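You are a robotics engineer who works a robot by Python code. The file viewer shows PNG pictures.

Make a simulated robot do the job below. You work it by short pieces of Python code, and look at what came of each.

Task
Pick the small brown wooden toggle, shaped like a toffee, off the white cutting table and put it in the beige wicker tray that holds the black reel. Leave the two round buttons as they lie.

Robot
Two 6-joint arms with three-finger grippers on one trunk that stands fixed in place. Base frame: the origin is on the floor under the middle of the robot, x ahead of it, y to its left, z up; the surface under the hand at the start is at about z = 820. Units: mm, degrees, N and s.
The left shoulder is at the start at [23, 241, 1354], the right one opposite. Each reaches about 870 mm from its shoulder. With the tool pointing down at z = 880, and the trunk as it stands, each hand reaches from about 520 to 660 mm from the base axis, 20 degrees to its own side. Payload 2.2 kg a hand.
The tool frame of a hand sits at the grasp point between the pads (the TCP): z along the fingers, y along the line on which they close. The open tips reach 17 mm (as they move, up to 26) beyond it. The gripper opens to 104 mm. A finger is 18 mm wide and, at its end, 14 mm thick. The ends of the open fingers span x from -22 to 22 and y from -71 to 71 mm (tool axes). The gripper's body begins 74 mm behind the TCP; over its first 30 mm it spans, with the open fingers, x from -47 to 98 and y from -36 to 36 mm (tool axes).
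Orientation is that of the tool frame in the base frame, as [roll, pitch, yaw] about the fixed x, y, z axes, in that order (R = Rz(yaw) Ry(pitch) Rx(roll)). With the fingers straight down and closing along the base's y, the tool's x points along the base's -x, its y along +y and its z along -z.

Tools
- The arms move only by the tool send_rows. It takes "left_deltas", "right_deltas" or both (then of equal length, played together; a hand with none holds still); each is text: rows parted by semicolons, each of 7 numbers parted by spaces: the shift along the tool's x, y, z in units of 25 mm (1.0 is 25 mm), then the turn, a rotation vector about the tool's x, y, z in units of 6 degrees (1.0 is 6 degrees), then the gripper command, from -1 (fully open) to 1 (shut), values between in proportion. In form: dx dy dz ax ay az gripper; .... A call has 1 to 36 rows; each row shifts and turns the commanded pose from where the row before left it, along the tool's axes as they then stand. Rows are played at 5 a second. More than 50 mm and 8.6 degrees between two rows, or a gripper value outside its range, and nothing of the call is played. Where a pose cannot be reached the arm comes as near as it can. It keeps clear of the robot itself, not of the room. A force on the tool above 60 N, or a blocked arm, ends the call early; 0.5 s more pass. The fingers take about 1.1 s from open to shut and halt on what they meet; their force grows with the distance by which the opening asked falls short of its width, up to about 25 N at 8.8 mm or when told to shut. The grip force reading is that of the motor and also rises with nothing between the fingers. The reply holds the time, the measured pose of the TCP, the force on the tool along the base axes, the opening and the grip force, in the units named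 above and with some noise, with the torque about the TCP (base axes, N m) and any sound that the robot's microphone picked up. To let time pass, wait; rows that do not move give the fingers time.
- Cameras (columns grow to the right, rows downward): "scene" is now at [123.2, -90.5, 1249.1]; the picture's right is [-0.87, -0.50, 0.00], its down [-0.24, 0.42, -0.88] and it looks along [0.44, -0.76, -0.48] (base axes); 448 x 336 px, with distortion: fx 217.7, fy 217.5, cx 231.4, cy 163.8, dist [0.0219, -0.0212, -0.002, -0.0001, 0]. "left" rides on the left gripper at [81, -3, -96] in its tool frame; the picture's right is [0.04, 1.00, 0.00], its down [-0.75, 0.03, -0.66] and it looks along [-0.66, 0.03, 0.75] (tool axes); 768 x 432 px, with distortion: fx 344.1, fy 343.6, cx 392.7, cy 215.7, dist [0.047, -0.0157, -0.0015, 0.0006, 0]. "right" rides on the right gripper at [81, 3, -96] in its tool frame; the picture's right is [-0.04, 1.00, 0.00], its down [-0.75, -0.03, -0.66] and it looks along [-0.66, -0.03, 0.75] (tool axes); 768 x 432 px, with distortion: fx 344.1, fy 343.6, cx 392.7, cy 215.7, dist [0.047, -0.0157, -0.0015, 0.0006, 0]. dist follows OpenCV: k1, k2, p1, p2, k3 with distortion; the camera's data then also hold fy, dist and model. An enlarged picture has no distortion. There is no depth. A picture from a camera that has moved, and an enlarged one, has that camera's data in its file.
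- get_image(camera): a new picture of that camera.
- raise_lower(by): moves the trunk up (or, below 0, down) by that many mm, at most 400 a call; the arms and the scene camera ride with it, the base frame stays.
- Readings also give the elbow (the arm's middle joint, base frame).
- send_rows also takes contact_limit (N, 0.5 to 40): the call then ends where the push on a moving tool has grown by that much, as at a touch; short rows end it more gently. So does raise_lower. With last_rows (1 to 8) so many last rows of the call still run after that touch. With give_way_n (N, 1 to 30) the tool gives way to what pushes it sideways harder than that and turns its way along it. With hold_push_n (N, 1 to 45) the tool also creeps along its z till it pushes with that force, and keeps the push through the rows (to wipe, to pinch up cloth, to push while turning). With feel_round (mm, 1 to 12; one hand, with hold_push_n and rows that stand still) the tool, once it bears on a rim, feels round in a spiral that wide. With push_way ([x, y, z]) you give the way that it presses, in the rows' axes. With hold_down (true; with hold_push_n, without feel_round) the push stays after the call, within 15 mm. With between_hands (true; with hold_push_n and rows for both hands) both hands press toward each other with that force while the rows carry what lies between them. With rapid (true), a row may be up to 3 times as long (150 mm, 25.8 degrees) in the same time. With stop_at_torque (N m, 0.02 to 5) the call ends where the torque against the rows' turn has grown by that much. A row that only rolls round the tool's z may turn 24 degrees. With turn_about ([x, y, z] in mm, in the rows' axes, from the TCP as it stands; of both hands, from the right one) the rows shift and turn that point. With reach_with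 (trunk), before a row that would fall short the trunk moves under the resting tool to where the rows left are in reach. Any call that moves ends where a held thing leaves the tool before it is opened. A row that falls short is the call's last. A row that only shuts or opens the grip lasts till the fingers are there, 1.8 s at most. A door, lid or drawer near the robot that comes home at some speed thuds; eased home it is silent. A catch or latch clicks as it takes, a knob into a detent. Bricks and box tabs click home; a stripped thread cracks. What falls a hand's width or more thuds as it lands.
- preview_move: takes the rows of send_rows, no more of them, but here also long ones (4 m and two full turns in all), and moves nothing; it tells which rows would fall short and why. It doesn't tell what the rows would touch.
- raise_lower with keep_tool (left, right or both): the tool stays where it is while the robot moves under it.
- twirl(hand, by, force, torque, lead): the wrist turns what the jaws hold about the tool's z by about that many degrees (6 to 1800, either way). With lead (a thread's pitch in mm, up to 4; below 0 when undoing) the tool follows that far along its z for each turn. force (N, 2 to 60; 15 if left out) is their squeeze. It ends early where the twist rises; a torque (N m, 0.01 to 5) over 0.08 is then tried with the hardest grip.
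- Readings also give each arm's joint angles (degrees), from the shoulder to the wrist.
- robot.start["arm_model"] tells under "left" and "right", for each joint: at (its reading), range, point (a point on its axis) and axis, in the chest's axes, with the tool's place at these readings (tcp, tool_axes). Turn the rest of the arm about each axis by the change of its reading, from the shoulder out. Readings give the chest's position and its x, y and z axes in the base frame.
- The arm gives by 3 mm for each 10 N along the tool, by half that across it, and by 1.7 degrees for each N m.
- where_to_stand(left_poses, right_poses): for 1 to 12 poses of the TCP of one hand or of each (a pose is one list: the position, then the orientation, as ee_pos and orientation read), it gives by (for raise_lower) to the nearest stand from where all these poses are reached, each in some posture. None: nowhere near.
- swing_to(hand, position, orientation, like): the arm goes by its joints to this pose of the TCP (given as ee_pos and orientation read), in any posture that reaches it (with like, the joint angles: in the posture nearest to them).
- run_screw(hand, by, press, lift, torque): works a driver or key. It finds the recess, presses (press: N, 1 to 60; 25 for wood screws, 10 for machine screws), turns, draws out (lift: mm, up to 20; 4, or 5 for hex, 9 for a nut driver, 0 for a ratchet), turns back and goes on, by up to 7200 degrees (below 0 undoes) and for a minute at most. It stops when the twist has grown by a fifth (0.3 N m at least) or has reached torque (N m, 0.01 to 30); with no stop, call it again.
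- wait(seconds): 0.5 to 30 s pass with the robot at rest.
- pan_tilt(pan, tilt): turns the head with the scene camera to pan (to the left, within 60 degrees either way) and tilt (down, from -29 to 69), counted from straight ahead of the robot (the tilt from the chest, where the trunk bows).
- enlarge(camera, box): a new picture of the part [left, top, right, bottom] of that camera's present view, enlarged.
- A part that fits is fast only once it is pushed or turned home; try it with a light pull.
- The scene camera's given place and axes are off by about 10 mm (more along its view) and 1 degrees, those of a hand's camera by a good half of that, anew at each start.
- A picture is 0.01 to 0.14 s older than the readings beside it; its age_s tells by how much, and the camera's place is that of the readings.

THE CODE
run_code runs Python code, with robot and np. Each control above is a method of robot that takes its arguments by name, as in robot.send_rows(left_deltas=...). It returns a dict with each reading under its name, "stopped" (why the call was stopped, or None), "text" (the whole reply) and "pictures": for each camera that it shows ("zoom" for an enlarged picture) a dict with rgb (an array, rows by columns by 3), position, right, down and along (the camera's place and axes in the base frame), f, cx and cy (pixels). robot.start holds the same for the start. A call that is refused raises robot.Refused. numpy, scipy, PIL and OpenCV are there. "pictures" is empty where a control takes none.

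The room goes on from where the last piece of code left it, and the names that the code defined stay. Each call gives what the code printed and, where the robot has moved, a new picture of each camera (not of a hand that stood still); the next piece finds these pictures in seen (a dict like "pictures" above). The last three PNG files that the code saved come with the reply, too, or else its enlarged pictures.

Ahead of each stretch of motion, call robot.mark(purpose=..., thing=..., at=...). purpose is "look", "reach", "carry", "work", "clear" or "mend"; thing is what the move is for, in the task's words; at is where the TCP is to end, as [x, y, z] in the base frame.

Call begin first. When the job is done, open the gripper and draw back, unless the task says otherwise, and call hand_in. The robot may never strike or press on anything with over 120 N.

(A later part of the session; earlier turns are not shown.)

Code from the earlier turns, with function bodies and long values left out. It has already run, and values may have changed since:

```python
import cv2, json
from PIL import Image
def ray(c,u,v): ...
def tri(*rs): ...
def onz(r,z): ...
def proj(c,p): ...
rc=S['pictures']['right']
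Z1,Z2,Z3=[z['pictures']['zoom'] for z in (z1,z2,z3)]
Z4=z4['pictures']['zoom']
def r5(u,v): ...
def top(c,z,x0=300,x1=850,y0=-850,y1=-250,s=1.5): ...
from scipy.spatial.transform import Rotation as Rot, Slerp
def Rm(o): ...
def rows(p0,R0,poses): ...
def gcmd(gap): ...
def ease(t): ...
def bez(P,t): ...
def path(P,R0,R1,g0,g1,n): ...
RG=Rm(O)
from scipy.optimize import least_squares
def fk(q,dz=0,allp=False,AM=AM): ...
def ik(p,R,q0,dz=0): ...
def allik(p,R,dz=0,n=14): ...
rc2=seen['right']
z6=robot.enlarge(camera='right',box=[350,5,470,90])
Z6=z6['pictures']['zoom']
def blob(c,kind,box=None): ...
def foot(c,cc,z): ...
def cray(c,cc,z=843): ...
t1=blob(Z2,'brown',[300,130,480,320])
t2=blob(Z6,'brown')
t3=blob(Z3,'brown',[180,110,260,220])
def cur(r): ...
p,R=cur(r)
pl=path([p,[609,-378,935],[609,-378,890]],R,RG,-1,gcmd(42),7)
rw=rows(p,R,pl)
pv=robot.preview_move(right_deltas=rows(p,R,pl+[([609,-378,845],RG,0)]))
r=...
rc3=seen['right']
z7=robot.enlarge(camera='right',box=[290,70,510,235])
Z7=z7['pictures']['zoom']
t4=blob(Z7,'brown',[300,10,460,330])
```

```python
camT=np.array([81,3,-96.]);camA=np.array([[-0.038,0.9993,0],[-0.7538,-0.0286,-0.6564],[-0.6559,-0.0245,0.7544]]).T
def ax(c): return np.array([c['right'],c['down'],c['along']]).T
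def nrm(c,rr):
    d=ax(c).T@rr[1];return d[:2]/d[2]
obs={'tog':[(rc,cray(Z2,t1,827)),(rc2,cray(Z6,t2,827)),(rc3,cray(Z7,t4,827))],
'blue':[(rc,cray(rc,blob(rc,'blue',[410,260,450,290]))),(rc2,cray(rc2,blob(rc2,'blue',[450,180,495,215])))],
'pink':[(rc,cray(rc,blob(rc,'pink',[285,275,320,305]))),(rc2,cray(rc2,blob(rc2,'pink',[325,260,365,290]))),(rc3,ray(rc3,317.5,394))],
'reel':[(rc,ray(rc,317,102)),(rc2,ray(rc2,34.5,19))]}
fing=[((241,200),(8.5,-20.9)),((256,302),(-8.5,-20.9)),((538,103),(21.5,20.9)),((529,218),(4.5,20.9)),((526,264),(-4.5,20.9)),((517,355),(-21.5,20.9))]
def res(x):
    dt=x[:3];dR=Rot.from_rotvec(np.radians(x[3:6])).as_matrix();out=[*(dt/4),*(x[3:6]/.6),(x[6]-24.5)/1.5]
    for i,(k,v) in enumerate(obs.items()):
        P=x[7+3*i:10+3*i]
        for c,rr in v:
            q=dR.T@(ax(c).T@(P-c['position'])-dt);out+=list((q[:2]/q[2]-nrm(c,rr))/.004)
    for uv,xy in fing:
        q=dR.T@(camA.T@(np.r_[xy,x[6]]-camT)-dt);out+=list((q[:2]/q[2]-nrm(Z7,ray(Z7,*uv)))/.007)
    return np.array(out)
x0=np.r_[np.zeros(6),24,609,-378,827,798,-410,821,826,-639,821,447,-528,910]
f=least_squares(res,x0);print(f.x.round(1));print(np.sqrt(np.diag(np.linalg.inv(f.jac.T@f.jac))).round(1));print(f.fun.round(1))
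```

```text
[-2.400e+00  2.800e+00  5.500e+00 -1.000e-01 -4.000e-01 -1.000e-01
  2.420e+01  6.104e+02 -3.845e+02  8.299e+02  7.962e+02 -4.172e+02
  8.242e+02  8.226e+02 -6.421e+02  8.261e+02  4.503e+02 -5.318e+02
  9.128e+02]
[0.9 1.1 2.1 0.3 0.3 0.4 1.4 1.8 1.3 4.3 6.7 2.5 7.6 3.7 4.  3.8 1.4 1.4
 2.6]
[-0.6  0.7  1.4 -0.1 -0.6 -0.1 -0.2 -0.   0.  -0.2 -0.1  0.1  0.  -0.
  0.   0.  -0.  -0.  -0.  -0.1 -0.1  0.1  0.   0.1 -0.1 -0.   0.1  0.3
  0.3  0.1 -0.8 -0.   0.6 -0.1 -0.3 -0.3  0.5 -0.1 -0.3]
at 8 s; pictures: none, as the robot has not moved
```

```python
robot.mark(purpose='reach',thing='small brown wooden toggle',at=[611,-384.5,848])
p=np.array([607,-380,889.2]);R=Rm([-179.8,0.3,146.9]);RG=Rm([180,0,146.6])
pl=path([p,[611,-384.5,870],[611,-384.5,848]],R,RG,gcmd(42),gcmd(32),6)
r=robot.send_rows(right_deltas=rows(p,R,pl),contact_limit=5)
def show(r): print({k:v for k,v in r.items() if k.startswith('right') or k in('stopped','clock') or 'sound' in k})
show(r)
z8=robot.enlarge(camera='right',box=[290,70,510,235]);Z8=z8['pictures']['zoom']
z9=robot.enlarge(camera='scene',box=[100,160,170,210])
```

```text
{'stopped': None, 'clock': 10.6, 'right_ee_pos': [613.1, -383.1, 846.7], 'right_orientation': [179.9, -0.2, 146.5], 'right_wrist_force': [0.6, -1.2, 0.0], 'right_moment': [0.0, 0.02, 0.03], 'right_finger_gap': 33.7, 'right_finger_force': 0.1, 'right_joint angles': [51.9, 13.5, 0.0, 38.0, 8.6, -89.4, 22.9], 'right_elbow': [305.1, -320.1, 1095.7], "right joints allow a turn about the tool's z of": [150.0, -190.0]}
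at 11 s; pictures: scene, right, 030_zoom.png, 031_zoom.png
```

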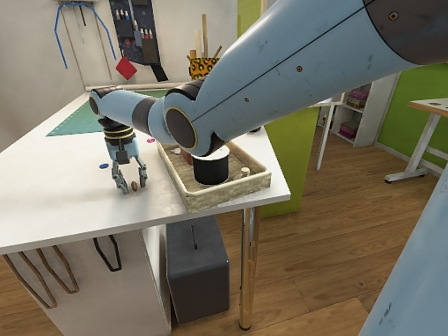

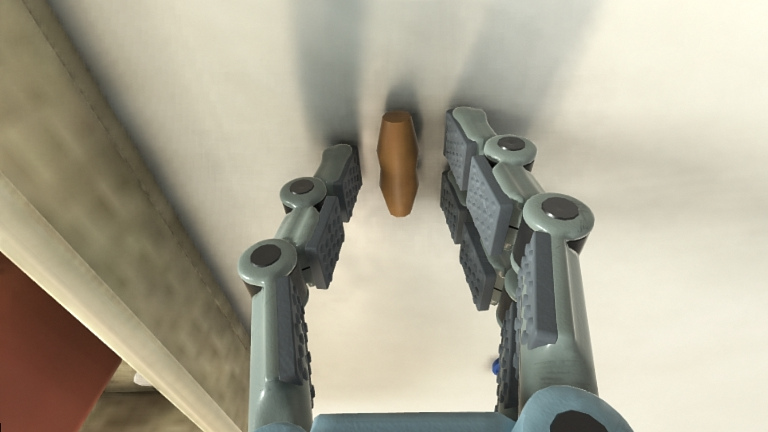

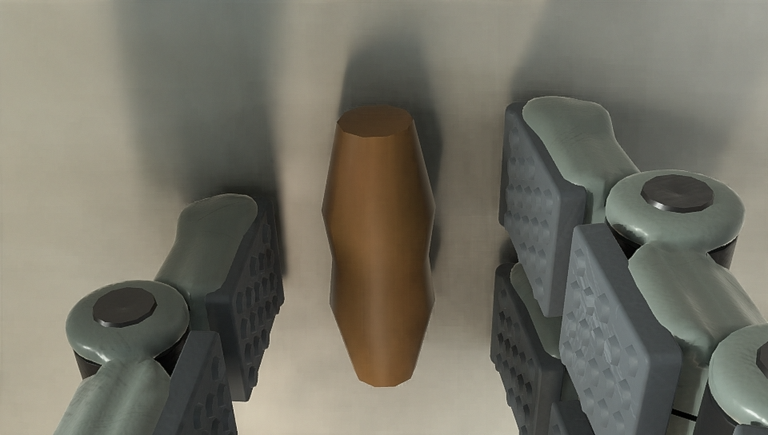

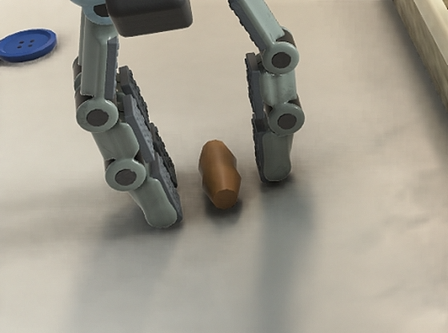

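```python
rc4=seen['right']
im=Z8['rgb'].astype(float);m=(im[...,0]>1.55*im[...,2])&(im[...,0]>1.2*im[...,1]);m[:,:310]=0;m[:,450:]=0
cs,_=cv2.findContours(m.astype(np.uint8),cv2.RETR_EXTERNAL,cv2.CHAIN_APPROX_NONE);t5=max(cs,key=cv2.contourArea)[:,0,:].astype(float)
print(t5.min(0),t5.max(0),t4.min(0),t4.max(0),t2.min(0),t2.max(0))
obs['tog'].append((rc4,cray(Z8,t5,827)))
f=least_squares(res,x0);np.set_printoptions(suppress=True);print(f.x.round(1));print(np.sqrt(np.diag(np.linalg.inv(f.jac.T@f.jac))).round(1))
p,R=cur(r);print('toggle in tool',R.inv().apply(f.x[7:10]-p))
```

```text
[323. 106.] [429. 386.] [339.  50.] [422. 269.] [323.  78.] [418. 362.]
[  -2.5    3.1    5.4    0.1   -0.3    0.    24.2  611.2 -384.4  827.3
  797.1 -417.3  822.5  822.  -642.1  825.3  449.8 -531.7  912.3]
[0.8 1.1 2.1 0.2 0.3 0.3 1.4 1.8 1.2 3.7 6.7 2.5 7.4 3.7 4.  3.7 1.3 1.3
 2.6]
toggle in tool [ 0.82153419 -2.20397236 19.37468474]
at 11 s; pictures: none, as the robot has not moved
```

```python
G=gcmd(7)
r=robot.send_rows(right_deltas=f'0 0 0 0 0 0 {gcmd(19):.3f}; 0 0 0 0 0 0 {G:.3f}');show(r)
z=robot.enlarge(camera='right',box=[290,70,510,235])
z=robot.enlarge(camera='scene',box=[100,160,170,210])
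```

```text
{'stopped': None, 'clock': 11.7, 'right_ee_pos': [613.9, -383.3, 847.0], 'right_orientation': [-180.0, -0.3, 146.5], 'right_wrist_force': [-0.1, -0.1, -0.3], 'right_mean force': [-0.04, -0.13, 0.24], 'right_moment': [-0.01, 0.01, -0.03], 'right_finger_gap': 13.0, 'right_finger_force': 14.2, 'right_joint angles': [52.0, 13.5, 0.0, 38.0, 8.6, -89.4, 22.9], 'right_elbow': [303.5, -319.3, 1092.3], "right joints allow a turn about the tool's z of": [150.0, -190.0]}
at 12 s; pictures: scene, right, 034_zoom.png, 035_zoom.png
```

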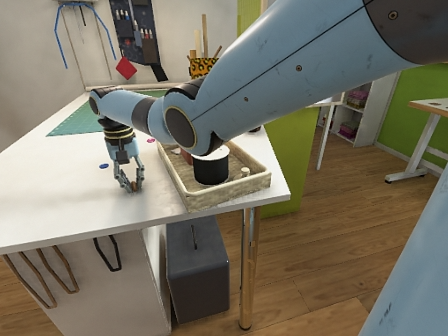

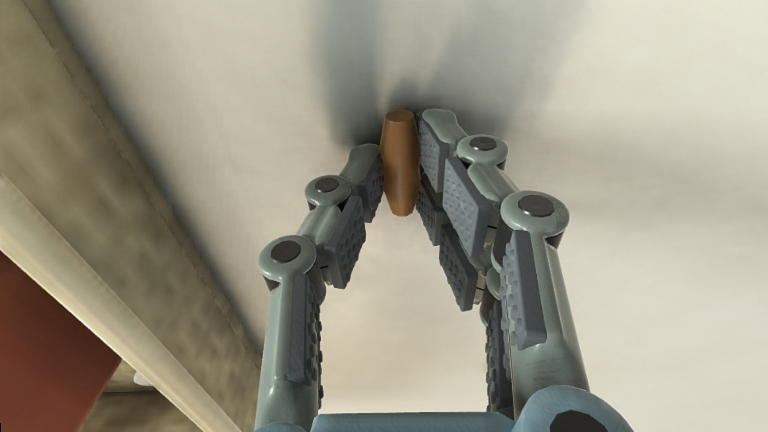

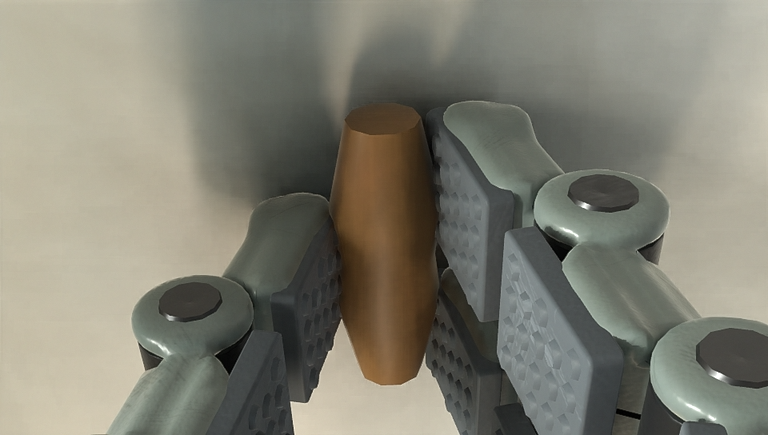

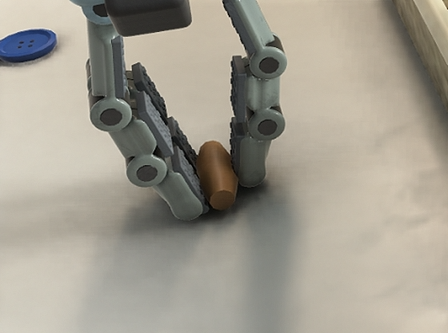

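```python
dt=f.x[:3];dR=Rot.from_rotvec(np.radians(f.x[3:6])).as_matrix()
def fix(c):
    c=dict(c);A=ax(c);c['position']=np.array(c['position'])+A@dt;A=A@dR
    c['right'],c['down'],c['along']=A.T;return c
F1,F2,F4=fix(rc),fix(rc2),fix(Z4)
print('far-left outer corner',tri(ray(F4,388,403),ray(F2,323,243)))
print('far-right rim',tri(ray(F4,124,298),ray(F2,117,245)))
print('red near-left top',tri(ray(F4,385,290),ray(F2,165,158)))
U=np.array([np.cos(np.radians(-33)),np.sin(np.radians(-33))]);W=np.array([U[1],-U[0]]);C0=onz(ray(F4,652,41),868)[:2];print(C0)
def uw(p): d=np.array(p[:2])-C0;return np.array([d@U,d@W]).round(1)
for n,c,uv,z_ in [('right rim inner',F4,(187,0),873),('right rim inner',F4,(160,140),873),('right rim inner',F4,(134,280),873),('right rim outer',F4,(160,0),873),
 ('right floor',F4,(208,10),826),('right floor',F4,(153,270),826),('left rim inner',F4,(618,62),873),('left rim inner',F4,(390,380),873),
 ('red nr top',F2,(90,156),920),('red nl top',F2,(165,158),920),('red nr bot',F2,(150,97),830),('red nl bot',F2,(219,97),830),('red nr bot',F4,(310,206),835),('red nr top',F4,(288,255),920),('red nl top',F4,(387,290),920)]:
    P=onz(ray(c,*uv),z_);print(n,P,uw(P))
print('reel',uw([449.8,-531.7]),[uw(onz(ray(F4,*uv),912)) for uv in [(277,134),(287,173),(312,205),(348,227),(389,234),(473,160),(376,44)]])
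Image.fromarray(top(F1,873)).save('a.png');Image.fromarray(top(F2,920)).save('b.png')
```

```text
far-left outer corner (array([ 718.3, -578.2,  868. ]), [0.1, 0.1])
far-right rim (array([ 580.9, -767.6,  870. ]), [0.6, 0.6])
red near-left top (array([ 538.2, -541.2,  930.3]), [3.2, 3.2])
[ 410.8 -374.2]
right rim inner [ 379.4 -627.9  873. ] [111.8 229.9]
right rim inner [ 453.9 -677.4  873. ] [201.3 230.8]
right rim inner [ 560.9 -747.6  873. ] [329.3 231.4]
right rim outer [ 378.8 -642.4  873. ] [119.2 242.4]
right floor [ 392.  -641.2  826. ] [129.7 234.2]
right floor [ 584.  -767.1  826. ] [359.2 235.2]
left rim inner [ 419.8 -393.3  873. ] [18.  11.1]
left rim inner [ 680.6 -569.1  873. ] [332.4  16.5]
red nr top [ 509.7 -597.5  920. ] [204.6 133.4]
red nl top [ 541.5 -555.7  920. ] [208.5  81. ]
red nr bot [ 508.3 -597.   830. ] [203.1 133.8]
red nl bot [ 543.9 -546.4  830. ] [205.4  71.9]
red nr bot [ 523.6 -610.4  835. ] [223.2 136.7]
red nr top [ 512.5 -598.7  920. ] [207.6 132.9]
red nl top [ 542.6 -540.7  920. ] [201.2  67.9]
reel [118.5 110.8] [array([138.3, 161.8]), array([158.1, 150.4]), array([170.8, 131.4]), array([174.1, 107.1]), array([165.7,  83.1]), array([96.1, 61.3]), array([ 68.3, 132. ])]
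at 12 s; pictures: a.png, b.png
```

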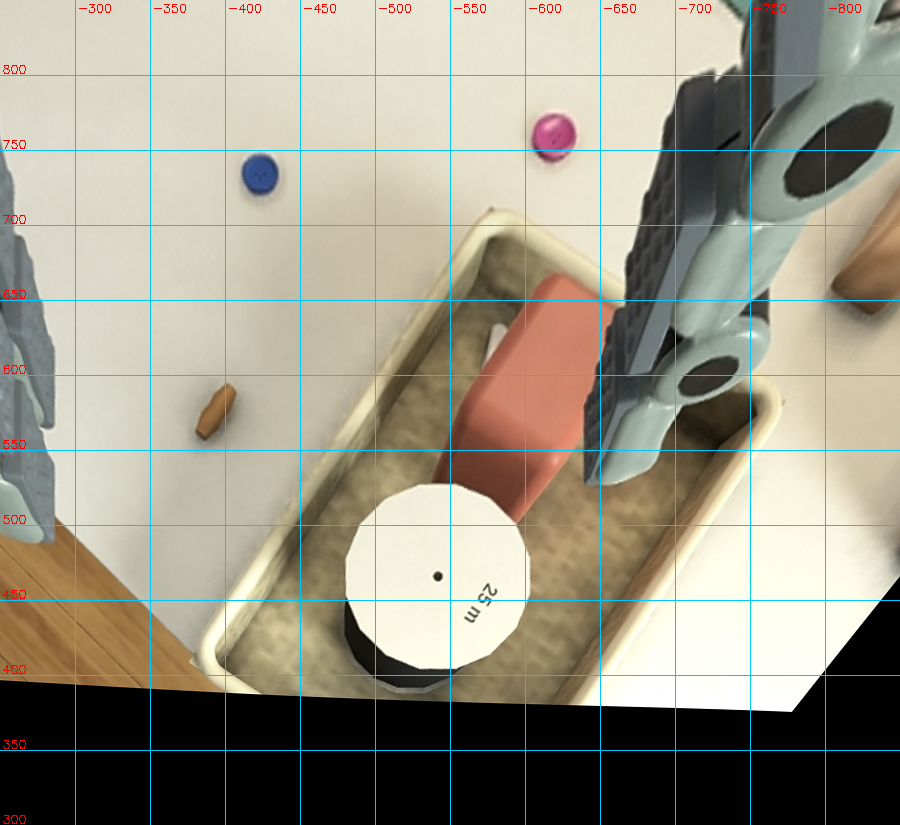

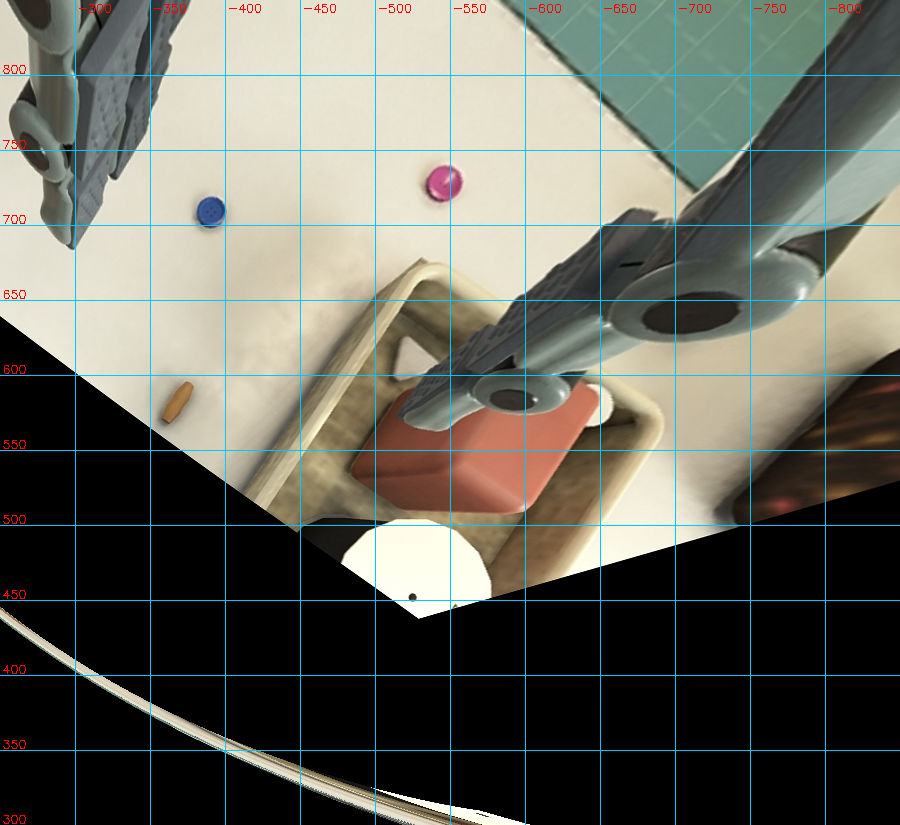

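```python
p,R=cur(r);p=np.array([613.3,-383.4,846.8]);R=Rm([180,-0.2,146.5])
PL=np.r_[C0+205*U+192*W,925];RP=Rm([180,0,146.6+85]);print(PL)
n=20
sl=Slerp([0,1],Rot.concatenate([R,RP]))
P=[p,[p[0],p[1],985],[560,-480,1010],[PL[0],PL[1],1025],PL]
def trap(t,a=.22):
    t=min(max(t,0),1);v=1/(1-a)
    return v*t*t/(2*a) if t<a else (1-v*(1-t)**2/(2*a) if t>1-a else v*(t-a/2))
pl=[(bez(P,trap(i/n)),sl(trap((i-2)/(n-3))),G) for i in range(1,n+1)]
hp=np.array([[x,y,z] for x in(-22,0,22) for y,z in((-22,26),(0,27),(22,26),(45,-20),(-42,-20))]+[[x,y,-74] for x in(-47,0,50,98) for y in(-36,0,36)])
def clear(q,Q):
    X=q+Q.apply(hp);u=(X[:,:2]-C0)@U;w=(X[:,:2]-C0)@W;z=X[:,2]
    def box(u0,u1,w0,w1,zt): return np.sqrt(np.maximum(0,np.maximum(u0-u,u-u1))**2+np.maximum(0,np.maximum(w0-w,w-w1))**2+np.maximum(0,z-zt)**2).min()
    reel=np.hypot(np.maximum(0,np.hypot(u-118.5,w-110.8)-56),np.maximum(0,z-914)).min()
    return np.round([box(201,305,66,137,932),reel,box(0,370,0,14,876),box(0,370,230,244,876)])
for q,Q,g in pl+[(np.r_[PL[:2],850],RP,G)]: print(q.round(),Q.as_euler('xyz',degrees=True)[2].round(),clear(q,Q))
print(robot.preview_move(right_deltas=rows(p,R,pl+[(np.r_[PL[:2],846],RP,G)]))['text'])
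```

```text
[ 478.15677171 -646.87575122  925.        ]
[ 613. -383.  851.] 146.0 [126. 119.  60. 290.]
[ 613. -384.  862.] 146.0 [126. 118.  60. 290.]
[ 612. -386.  880.] 147.0 [124. 116.  63. 289.]
[ 609. -391.  903.] 150.0 [119. 110.  69. 285.]
[ 604. -401.  926.] 154.0 [109. 104.  63. 277.]
[ 596. -416.  946.] 160.0 [ 99.  99.  60. 266.]
[ 587. -433.  963.] 167.0 [ 87.  85.  63. 253.]
[ 576. -454.  976.] 173.0 [ 69.  71.  74. 235.]
[ 564. -477.  985.] 179.0 [ 49.  61.  82. 214.]
[ 551. -502.  992.] -174.0 [ 38.  58.  89. 191.]
[ 538. -528.  996.] -168.0 [ 38.  56.  95. 168.]
[ 525. -553.  996.] -161.0 [ 37.  55. 103. 146.]
[ 513. -578.  993.] -155.0 [ 34.  53. 116. 124.]
[ 501. -600.  987.] -148.0 [ 28.  48. 129. 104.]
[ 492. -620.  977.] -142.0 [ 18.  41. 141.  85.]
[ 484. -635.  963.] -136.0 [ 21.  33. 151.  66.]
[ 480. -643.  948.] -132.0 [ 29.  30. 155.  50.]
[ 479. -646.  936.] -129.0 [ 32.  31. 157.  37.]
[ 478. -647.  928.] -128.0 [ 33.  32. 156.  29.]
[ 478. -647.  925.] -128.0 [ 33.  32. 156.  27.]
[ 478. -647.  850.] -128.0 [  8.  12. 137.  12.]
every row is in reach
at 12 s; pictures: scene
```

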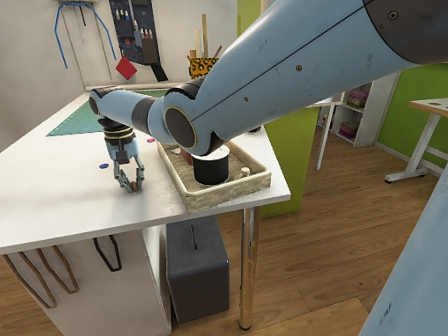

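```python
P=[p,[p[0],p[1],985],[555,-490,1010],[PL[0],PL[1],1035],PL]
pl=[(bez(P,trap(i/n)),sl(trap((i-2)/(n-3))),G) for i in range(1,n+1)]
pv=robot.preview_move(right_deltas=rows(p,R,pl))['text'];print(pv)
if 'every row' in pv:
    robot.mark(purpose='carry',thing='small brown wooden toggle',at=[478,-647,851])
    r=robot.send_rows(right_deltas=rows(p,R,pl));show(r)
    z=robot.enlarge(camera='scene',box=[160,110,290,220])
```

```text
every row is in reach
{'stopped': None, 'clock': 15.9, 'right_ee_pos': [478.1, -647.9, 925.8], 'right_orientation': [179.9, 0.1, -128.2], 'right_wrist_force': [0.1, -0.5, 0.3], 'right_moment': [0.04, 0.0, 0.02], 'right_finger_gap': 13.0, 'right_finger_force': 14.1, 'right_joint angles': [41.4, 45.6, 0.0, 49.8, 33.7, -98.3, -79.5], 'right_elbow': [204.6, -482.6, 1119.6], "right joints allow a turn about the tool's z of": [250.0, -90.0]}
at 16 s; pictures: scene, right, 041_zoom.png
```

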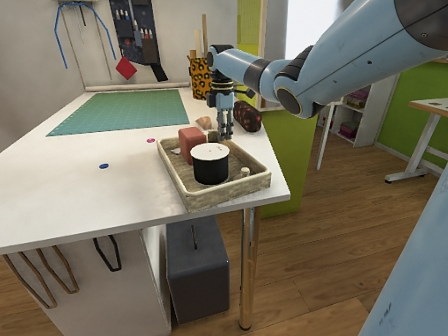

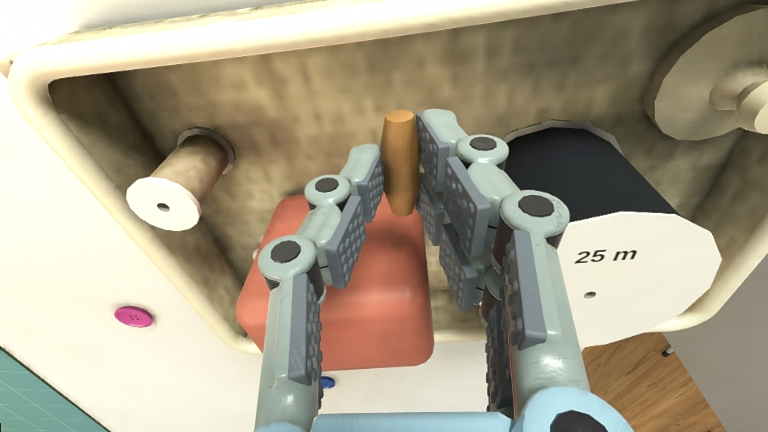

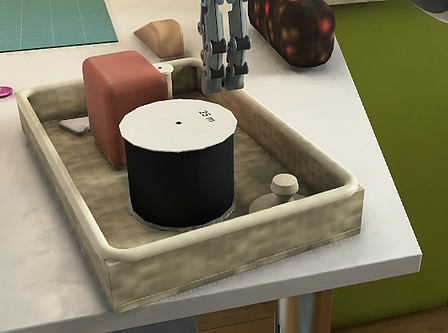

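```python
rc5=seen['right'];F5=fix(rc5)
print('reel',tri(ray(F1,317,102),ray(F2,34.5,19),ray(F5,590,294)),'pink',tri(ray(F1,302.5,289),ray(F2,345,273),ray(F5,133.5,317)))
print('red top nr',tri(ray(F2,90,156),ray(F5,428,293)),'nl',tri(ray(F2,165,158),ray(F5,431,358)))
for n_,uv,z_ in [('rim inner',(400,37),871),('reel top edge',(600,213),912),('reel top edge',(635,211),912),('reel base',(556,120),828),('red top edge',(385,290),920),('red base',(295,194),828),('spool',(233,150),826)]:
    Pp=onz(ray(F5,*uv),z_);print(n_,Pp,uw(Pp))
im=rc5['rgb'].copy();p,R=cur(r);print(uw(p))
for zz,xs,ys,col in ((826,(-22,22),(-27,27),(0,255,0)),(912,(-22,22),(-43,46),(255,0,255)),(925,(-47,47),(-36,36),(0,255,255))):
    pts=[proj(F5,np.r_[(p+R.apply([x,y,0]))[:2],zz]) for x,y in((xs[0],ys[0]),(xs[0],ys[1]),(xs[1],ys[1]),(xs[1],ys[0]))]
    cv2.polylines(im,[np.array(pts).astype(np.int32)],True,col,1)
Image.fromarray(im).save('a.png')
```

```text
reel (array([ 450.3, -531.5,  912.8]), [0.5, 0.4, 0.8]) pink (array([ 824.7, -643.8,  823.1]), [1.1, 1.4, 2.5])
red top nr (array([ 508.5, -594.5,  921.6]), [1.4, 1.4]) nl (array([ 540.2, -549.2,  925.6]), [0.8, 0.8])
rim inner [ 453.5 -678.3  871. ] [201.4 231.8]
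reel top edge [ 427.8 -582.   912. ] [127.4 165. ]
reel top edge [ 416.9 -574.   912. ] [113.9 164.2]
reel base [ 418.9 -575.   828. ] [116.2 164. ]
red top edge [ 522.3 -608.1  920. ] [220.9 135.4]
red base [ 580.2 -641.   828. ] [287.4 131.5]
spool [ 583.6 -688.3  826. ] [316.  169.3]
[205.5 192.9]
at 16 s; pictures: a.png
```

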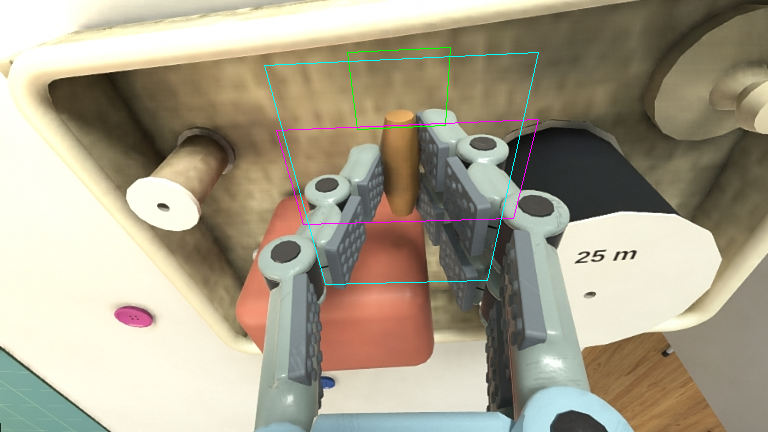

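```python
robot.mark(purpose='carry',thing='small brown wooden toggle',at=[480,-649,851])
R=RP
q=np.r_[p[:2]+2.5*U,868]
r=robot.send_rows(right_deltas=rows(p,R,path([p,q],R,R,G,G,5)));show(r)
if r['stopped'] is None and np.linalg.norm(r['right_wrist_force'])<3:
    r=robot.send_rows(right_deltas='; '.join(f'0 0 {d/25:.3f} 0 0 0 {G:.3f}' for d in (4,4,3,2,2,2,2,2,1.5)),contact_limit=2);show(r)
z=robot.enlarge(camera='right',box=[290,70,510,235])
z=robot.enlarge(camera='scene',box=[160,110,290,220])
```

```text
{'stopped': None, 'clock': 17.3, 'right_ee_pos': [479.3, -650.8, 868.2], 'right_orientation': [179.9, 0.1, -128.3], 'right_wrist_force': [0.4, -0.2, -0.1], 'right_moment': [-0.04, 0.02, 0.03], 'right_finger_gap': 13.0, 'right_finger_force': 13.9, 'right_joint angles': [42.9, 42.2, 0.0, 38.7, 30.3, -88.9, -83.3], 'right_elbow': [218.3, -472.4, 1111.0], "right joints allow a turn about the tool's z of": [250.0, -90.0]}
{'stopped': "stopped in row 6 (right hand): the force on the tool changed by as much as was asked; the commanded pose now lies on the row's line, as far along as the tool got", 'clock': 18.9, 'right_ee_pos': [481.1, -649.2, 855.3], 'right_orientation': [179.9, 0.1, -128.3], 'right_wrist_force': [0.3, -0.3, 0.5], 'right_moment': [0.01, 0.01, -0.03], 'right_finger_gap': 13.0, 'right_finger_force': 13.9, 'right_joint angles': [43.9, 41.3, 0.0, 35.5, 29.3, -86.6, -84.3], 'right_elbow': [224.4, -468.8, 1113.7], "right joints allow a turn about the tool's z of": [250.0, -80.0]}
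at 19 s; pictures: scene, right, 045_zoom.png, 046_zoom.png
```

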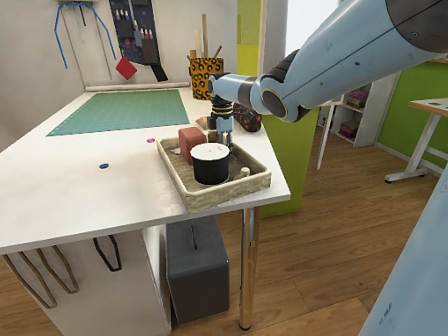

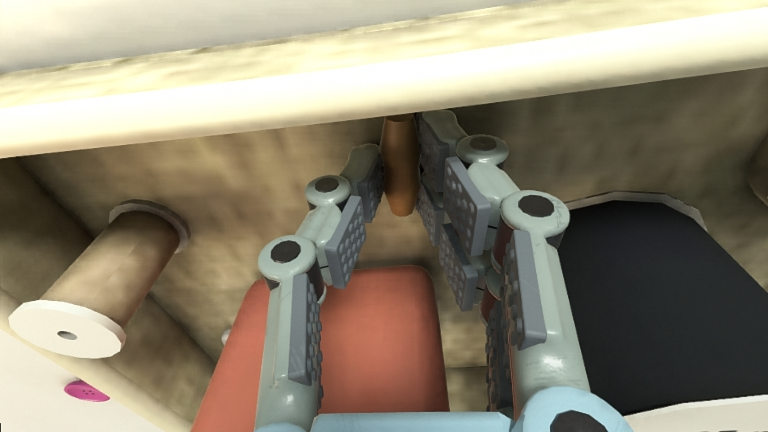

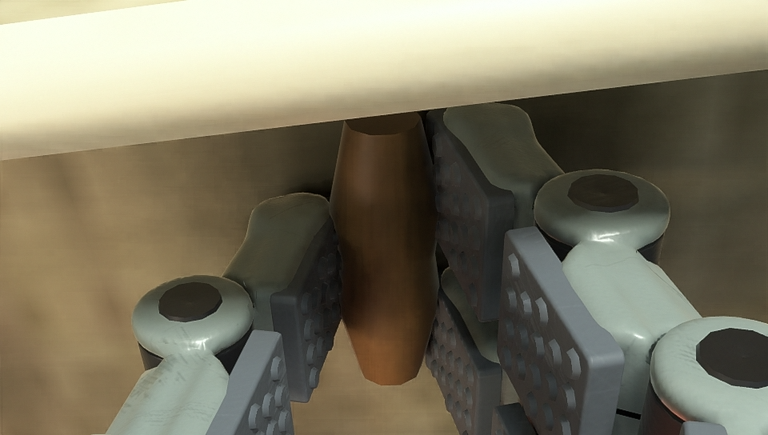

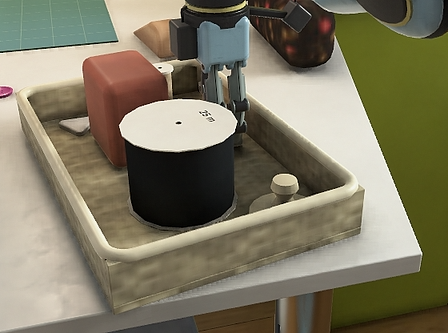

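```python
p,_=cur(r)
robot.mark(purpose='clear',thing='small brown wooden toggle',at=[float(p[0]),float(p[1]),1000])
g=gcmd(27)
r=robot.send_rows(right_deltas=f'0 0 0 0 0 0 {g:.3f}');show(r)
if r['right_finger_gap']>22:
    n=10;pl=[]
    for i in range(1,n+1):
        zz=p[2]+(1000-p[2])*trap(i/n,.3);pl.append((np.r_[p[:2],zz],RP,g if zz<955 else -1))
    r=robot.send_rows(right_deltas=rows(p,RP,pl));show(r)
z=robot.enlarge(camera='right',box=[250,0,550,225])
z=robot.enlarge(camera='scene',box=[85,100,290,225])
```

```text
{'stopped': None, 'clock': 19.7, 'right_ee_pos': [480.0, -648.6, 855.4], 'right_orientation': [179.9, 0.1, -128.3], 'right_wrist_force': [1.3, 0.2, 0.3], 'right_mean force': [0.0, 0.08, -0.14], 'right_moment': [0.06, 0.0, 0.03], 'right_finger_gap': 26.2, 'right_finger_force': 0.1, 'right_joint angles': [43.5, 41.4, 0.0, 36.0, 29.6, -86.8, -84.1], 'right_elbow': [218.8, -467.6, 1111.7], "right joints allow a turn about the tool's z of": [250.0, -80.0]}
{'stopped': None, 'clock': 22.1, 'right_ee_pos': [480.4, -649.4, 1000.8], 'right_orientation': [-179.9, 0.1, -128.2], 'right_wrist_force': [-0.8, 0.1, 0.5], 'right_moment': [0.02, -0.01, 0.02], 'right_finger_gap': 103.9, 'right_finger_force': 0.1, 'right_joint angles': [46.2, 47.9, 0.0, 55.0, 33.6, -107.5, -78.3], 'right_elbow': [207.0, -498.4, 1139.8], "right joints allow a turn about the tool's z of": [250.0, -90.0]}
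at 22 s; pictures: scene, right, 050_zoom.png, 051_zoom.png
```

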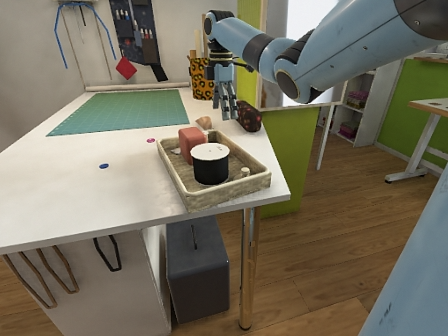

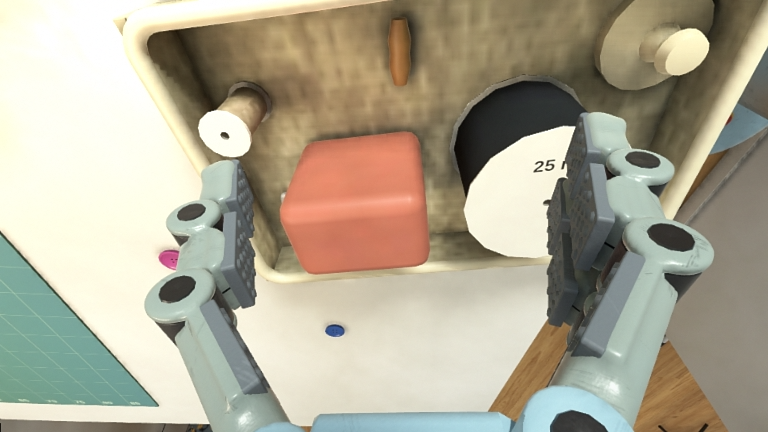

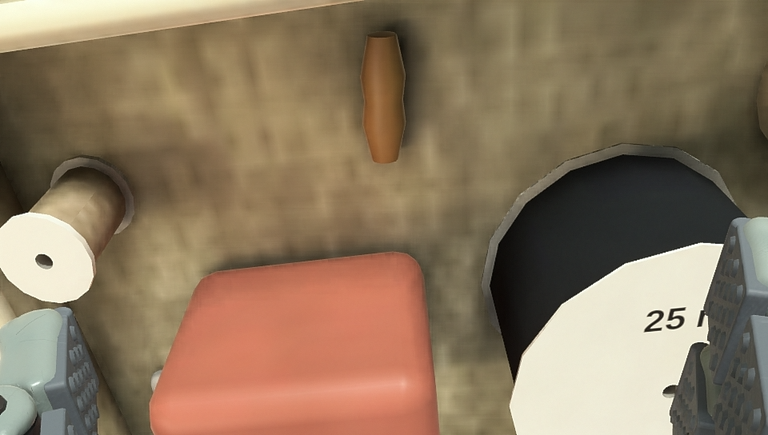

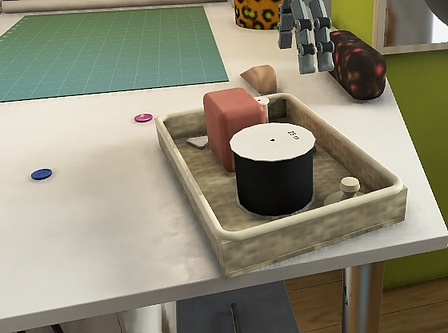

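Request:
hand_in()

```text
Handed in.
```

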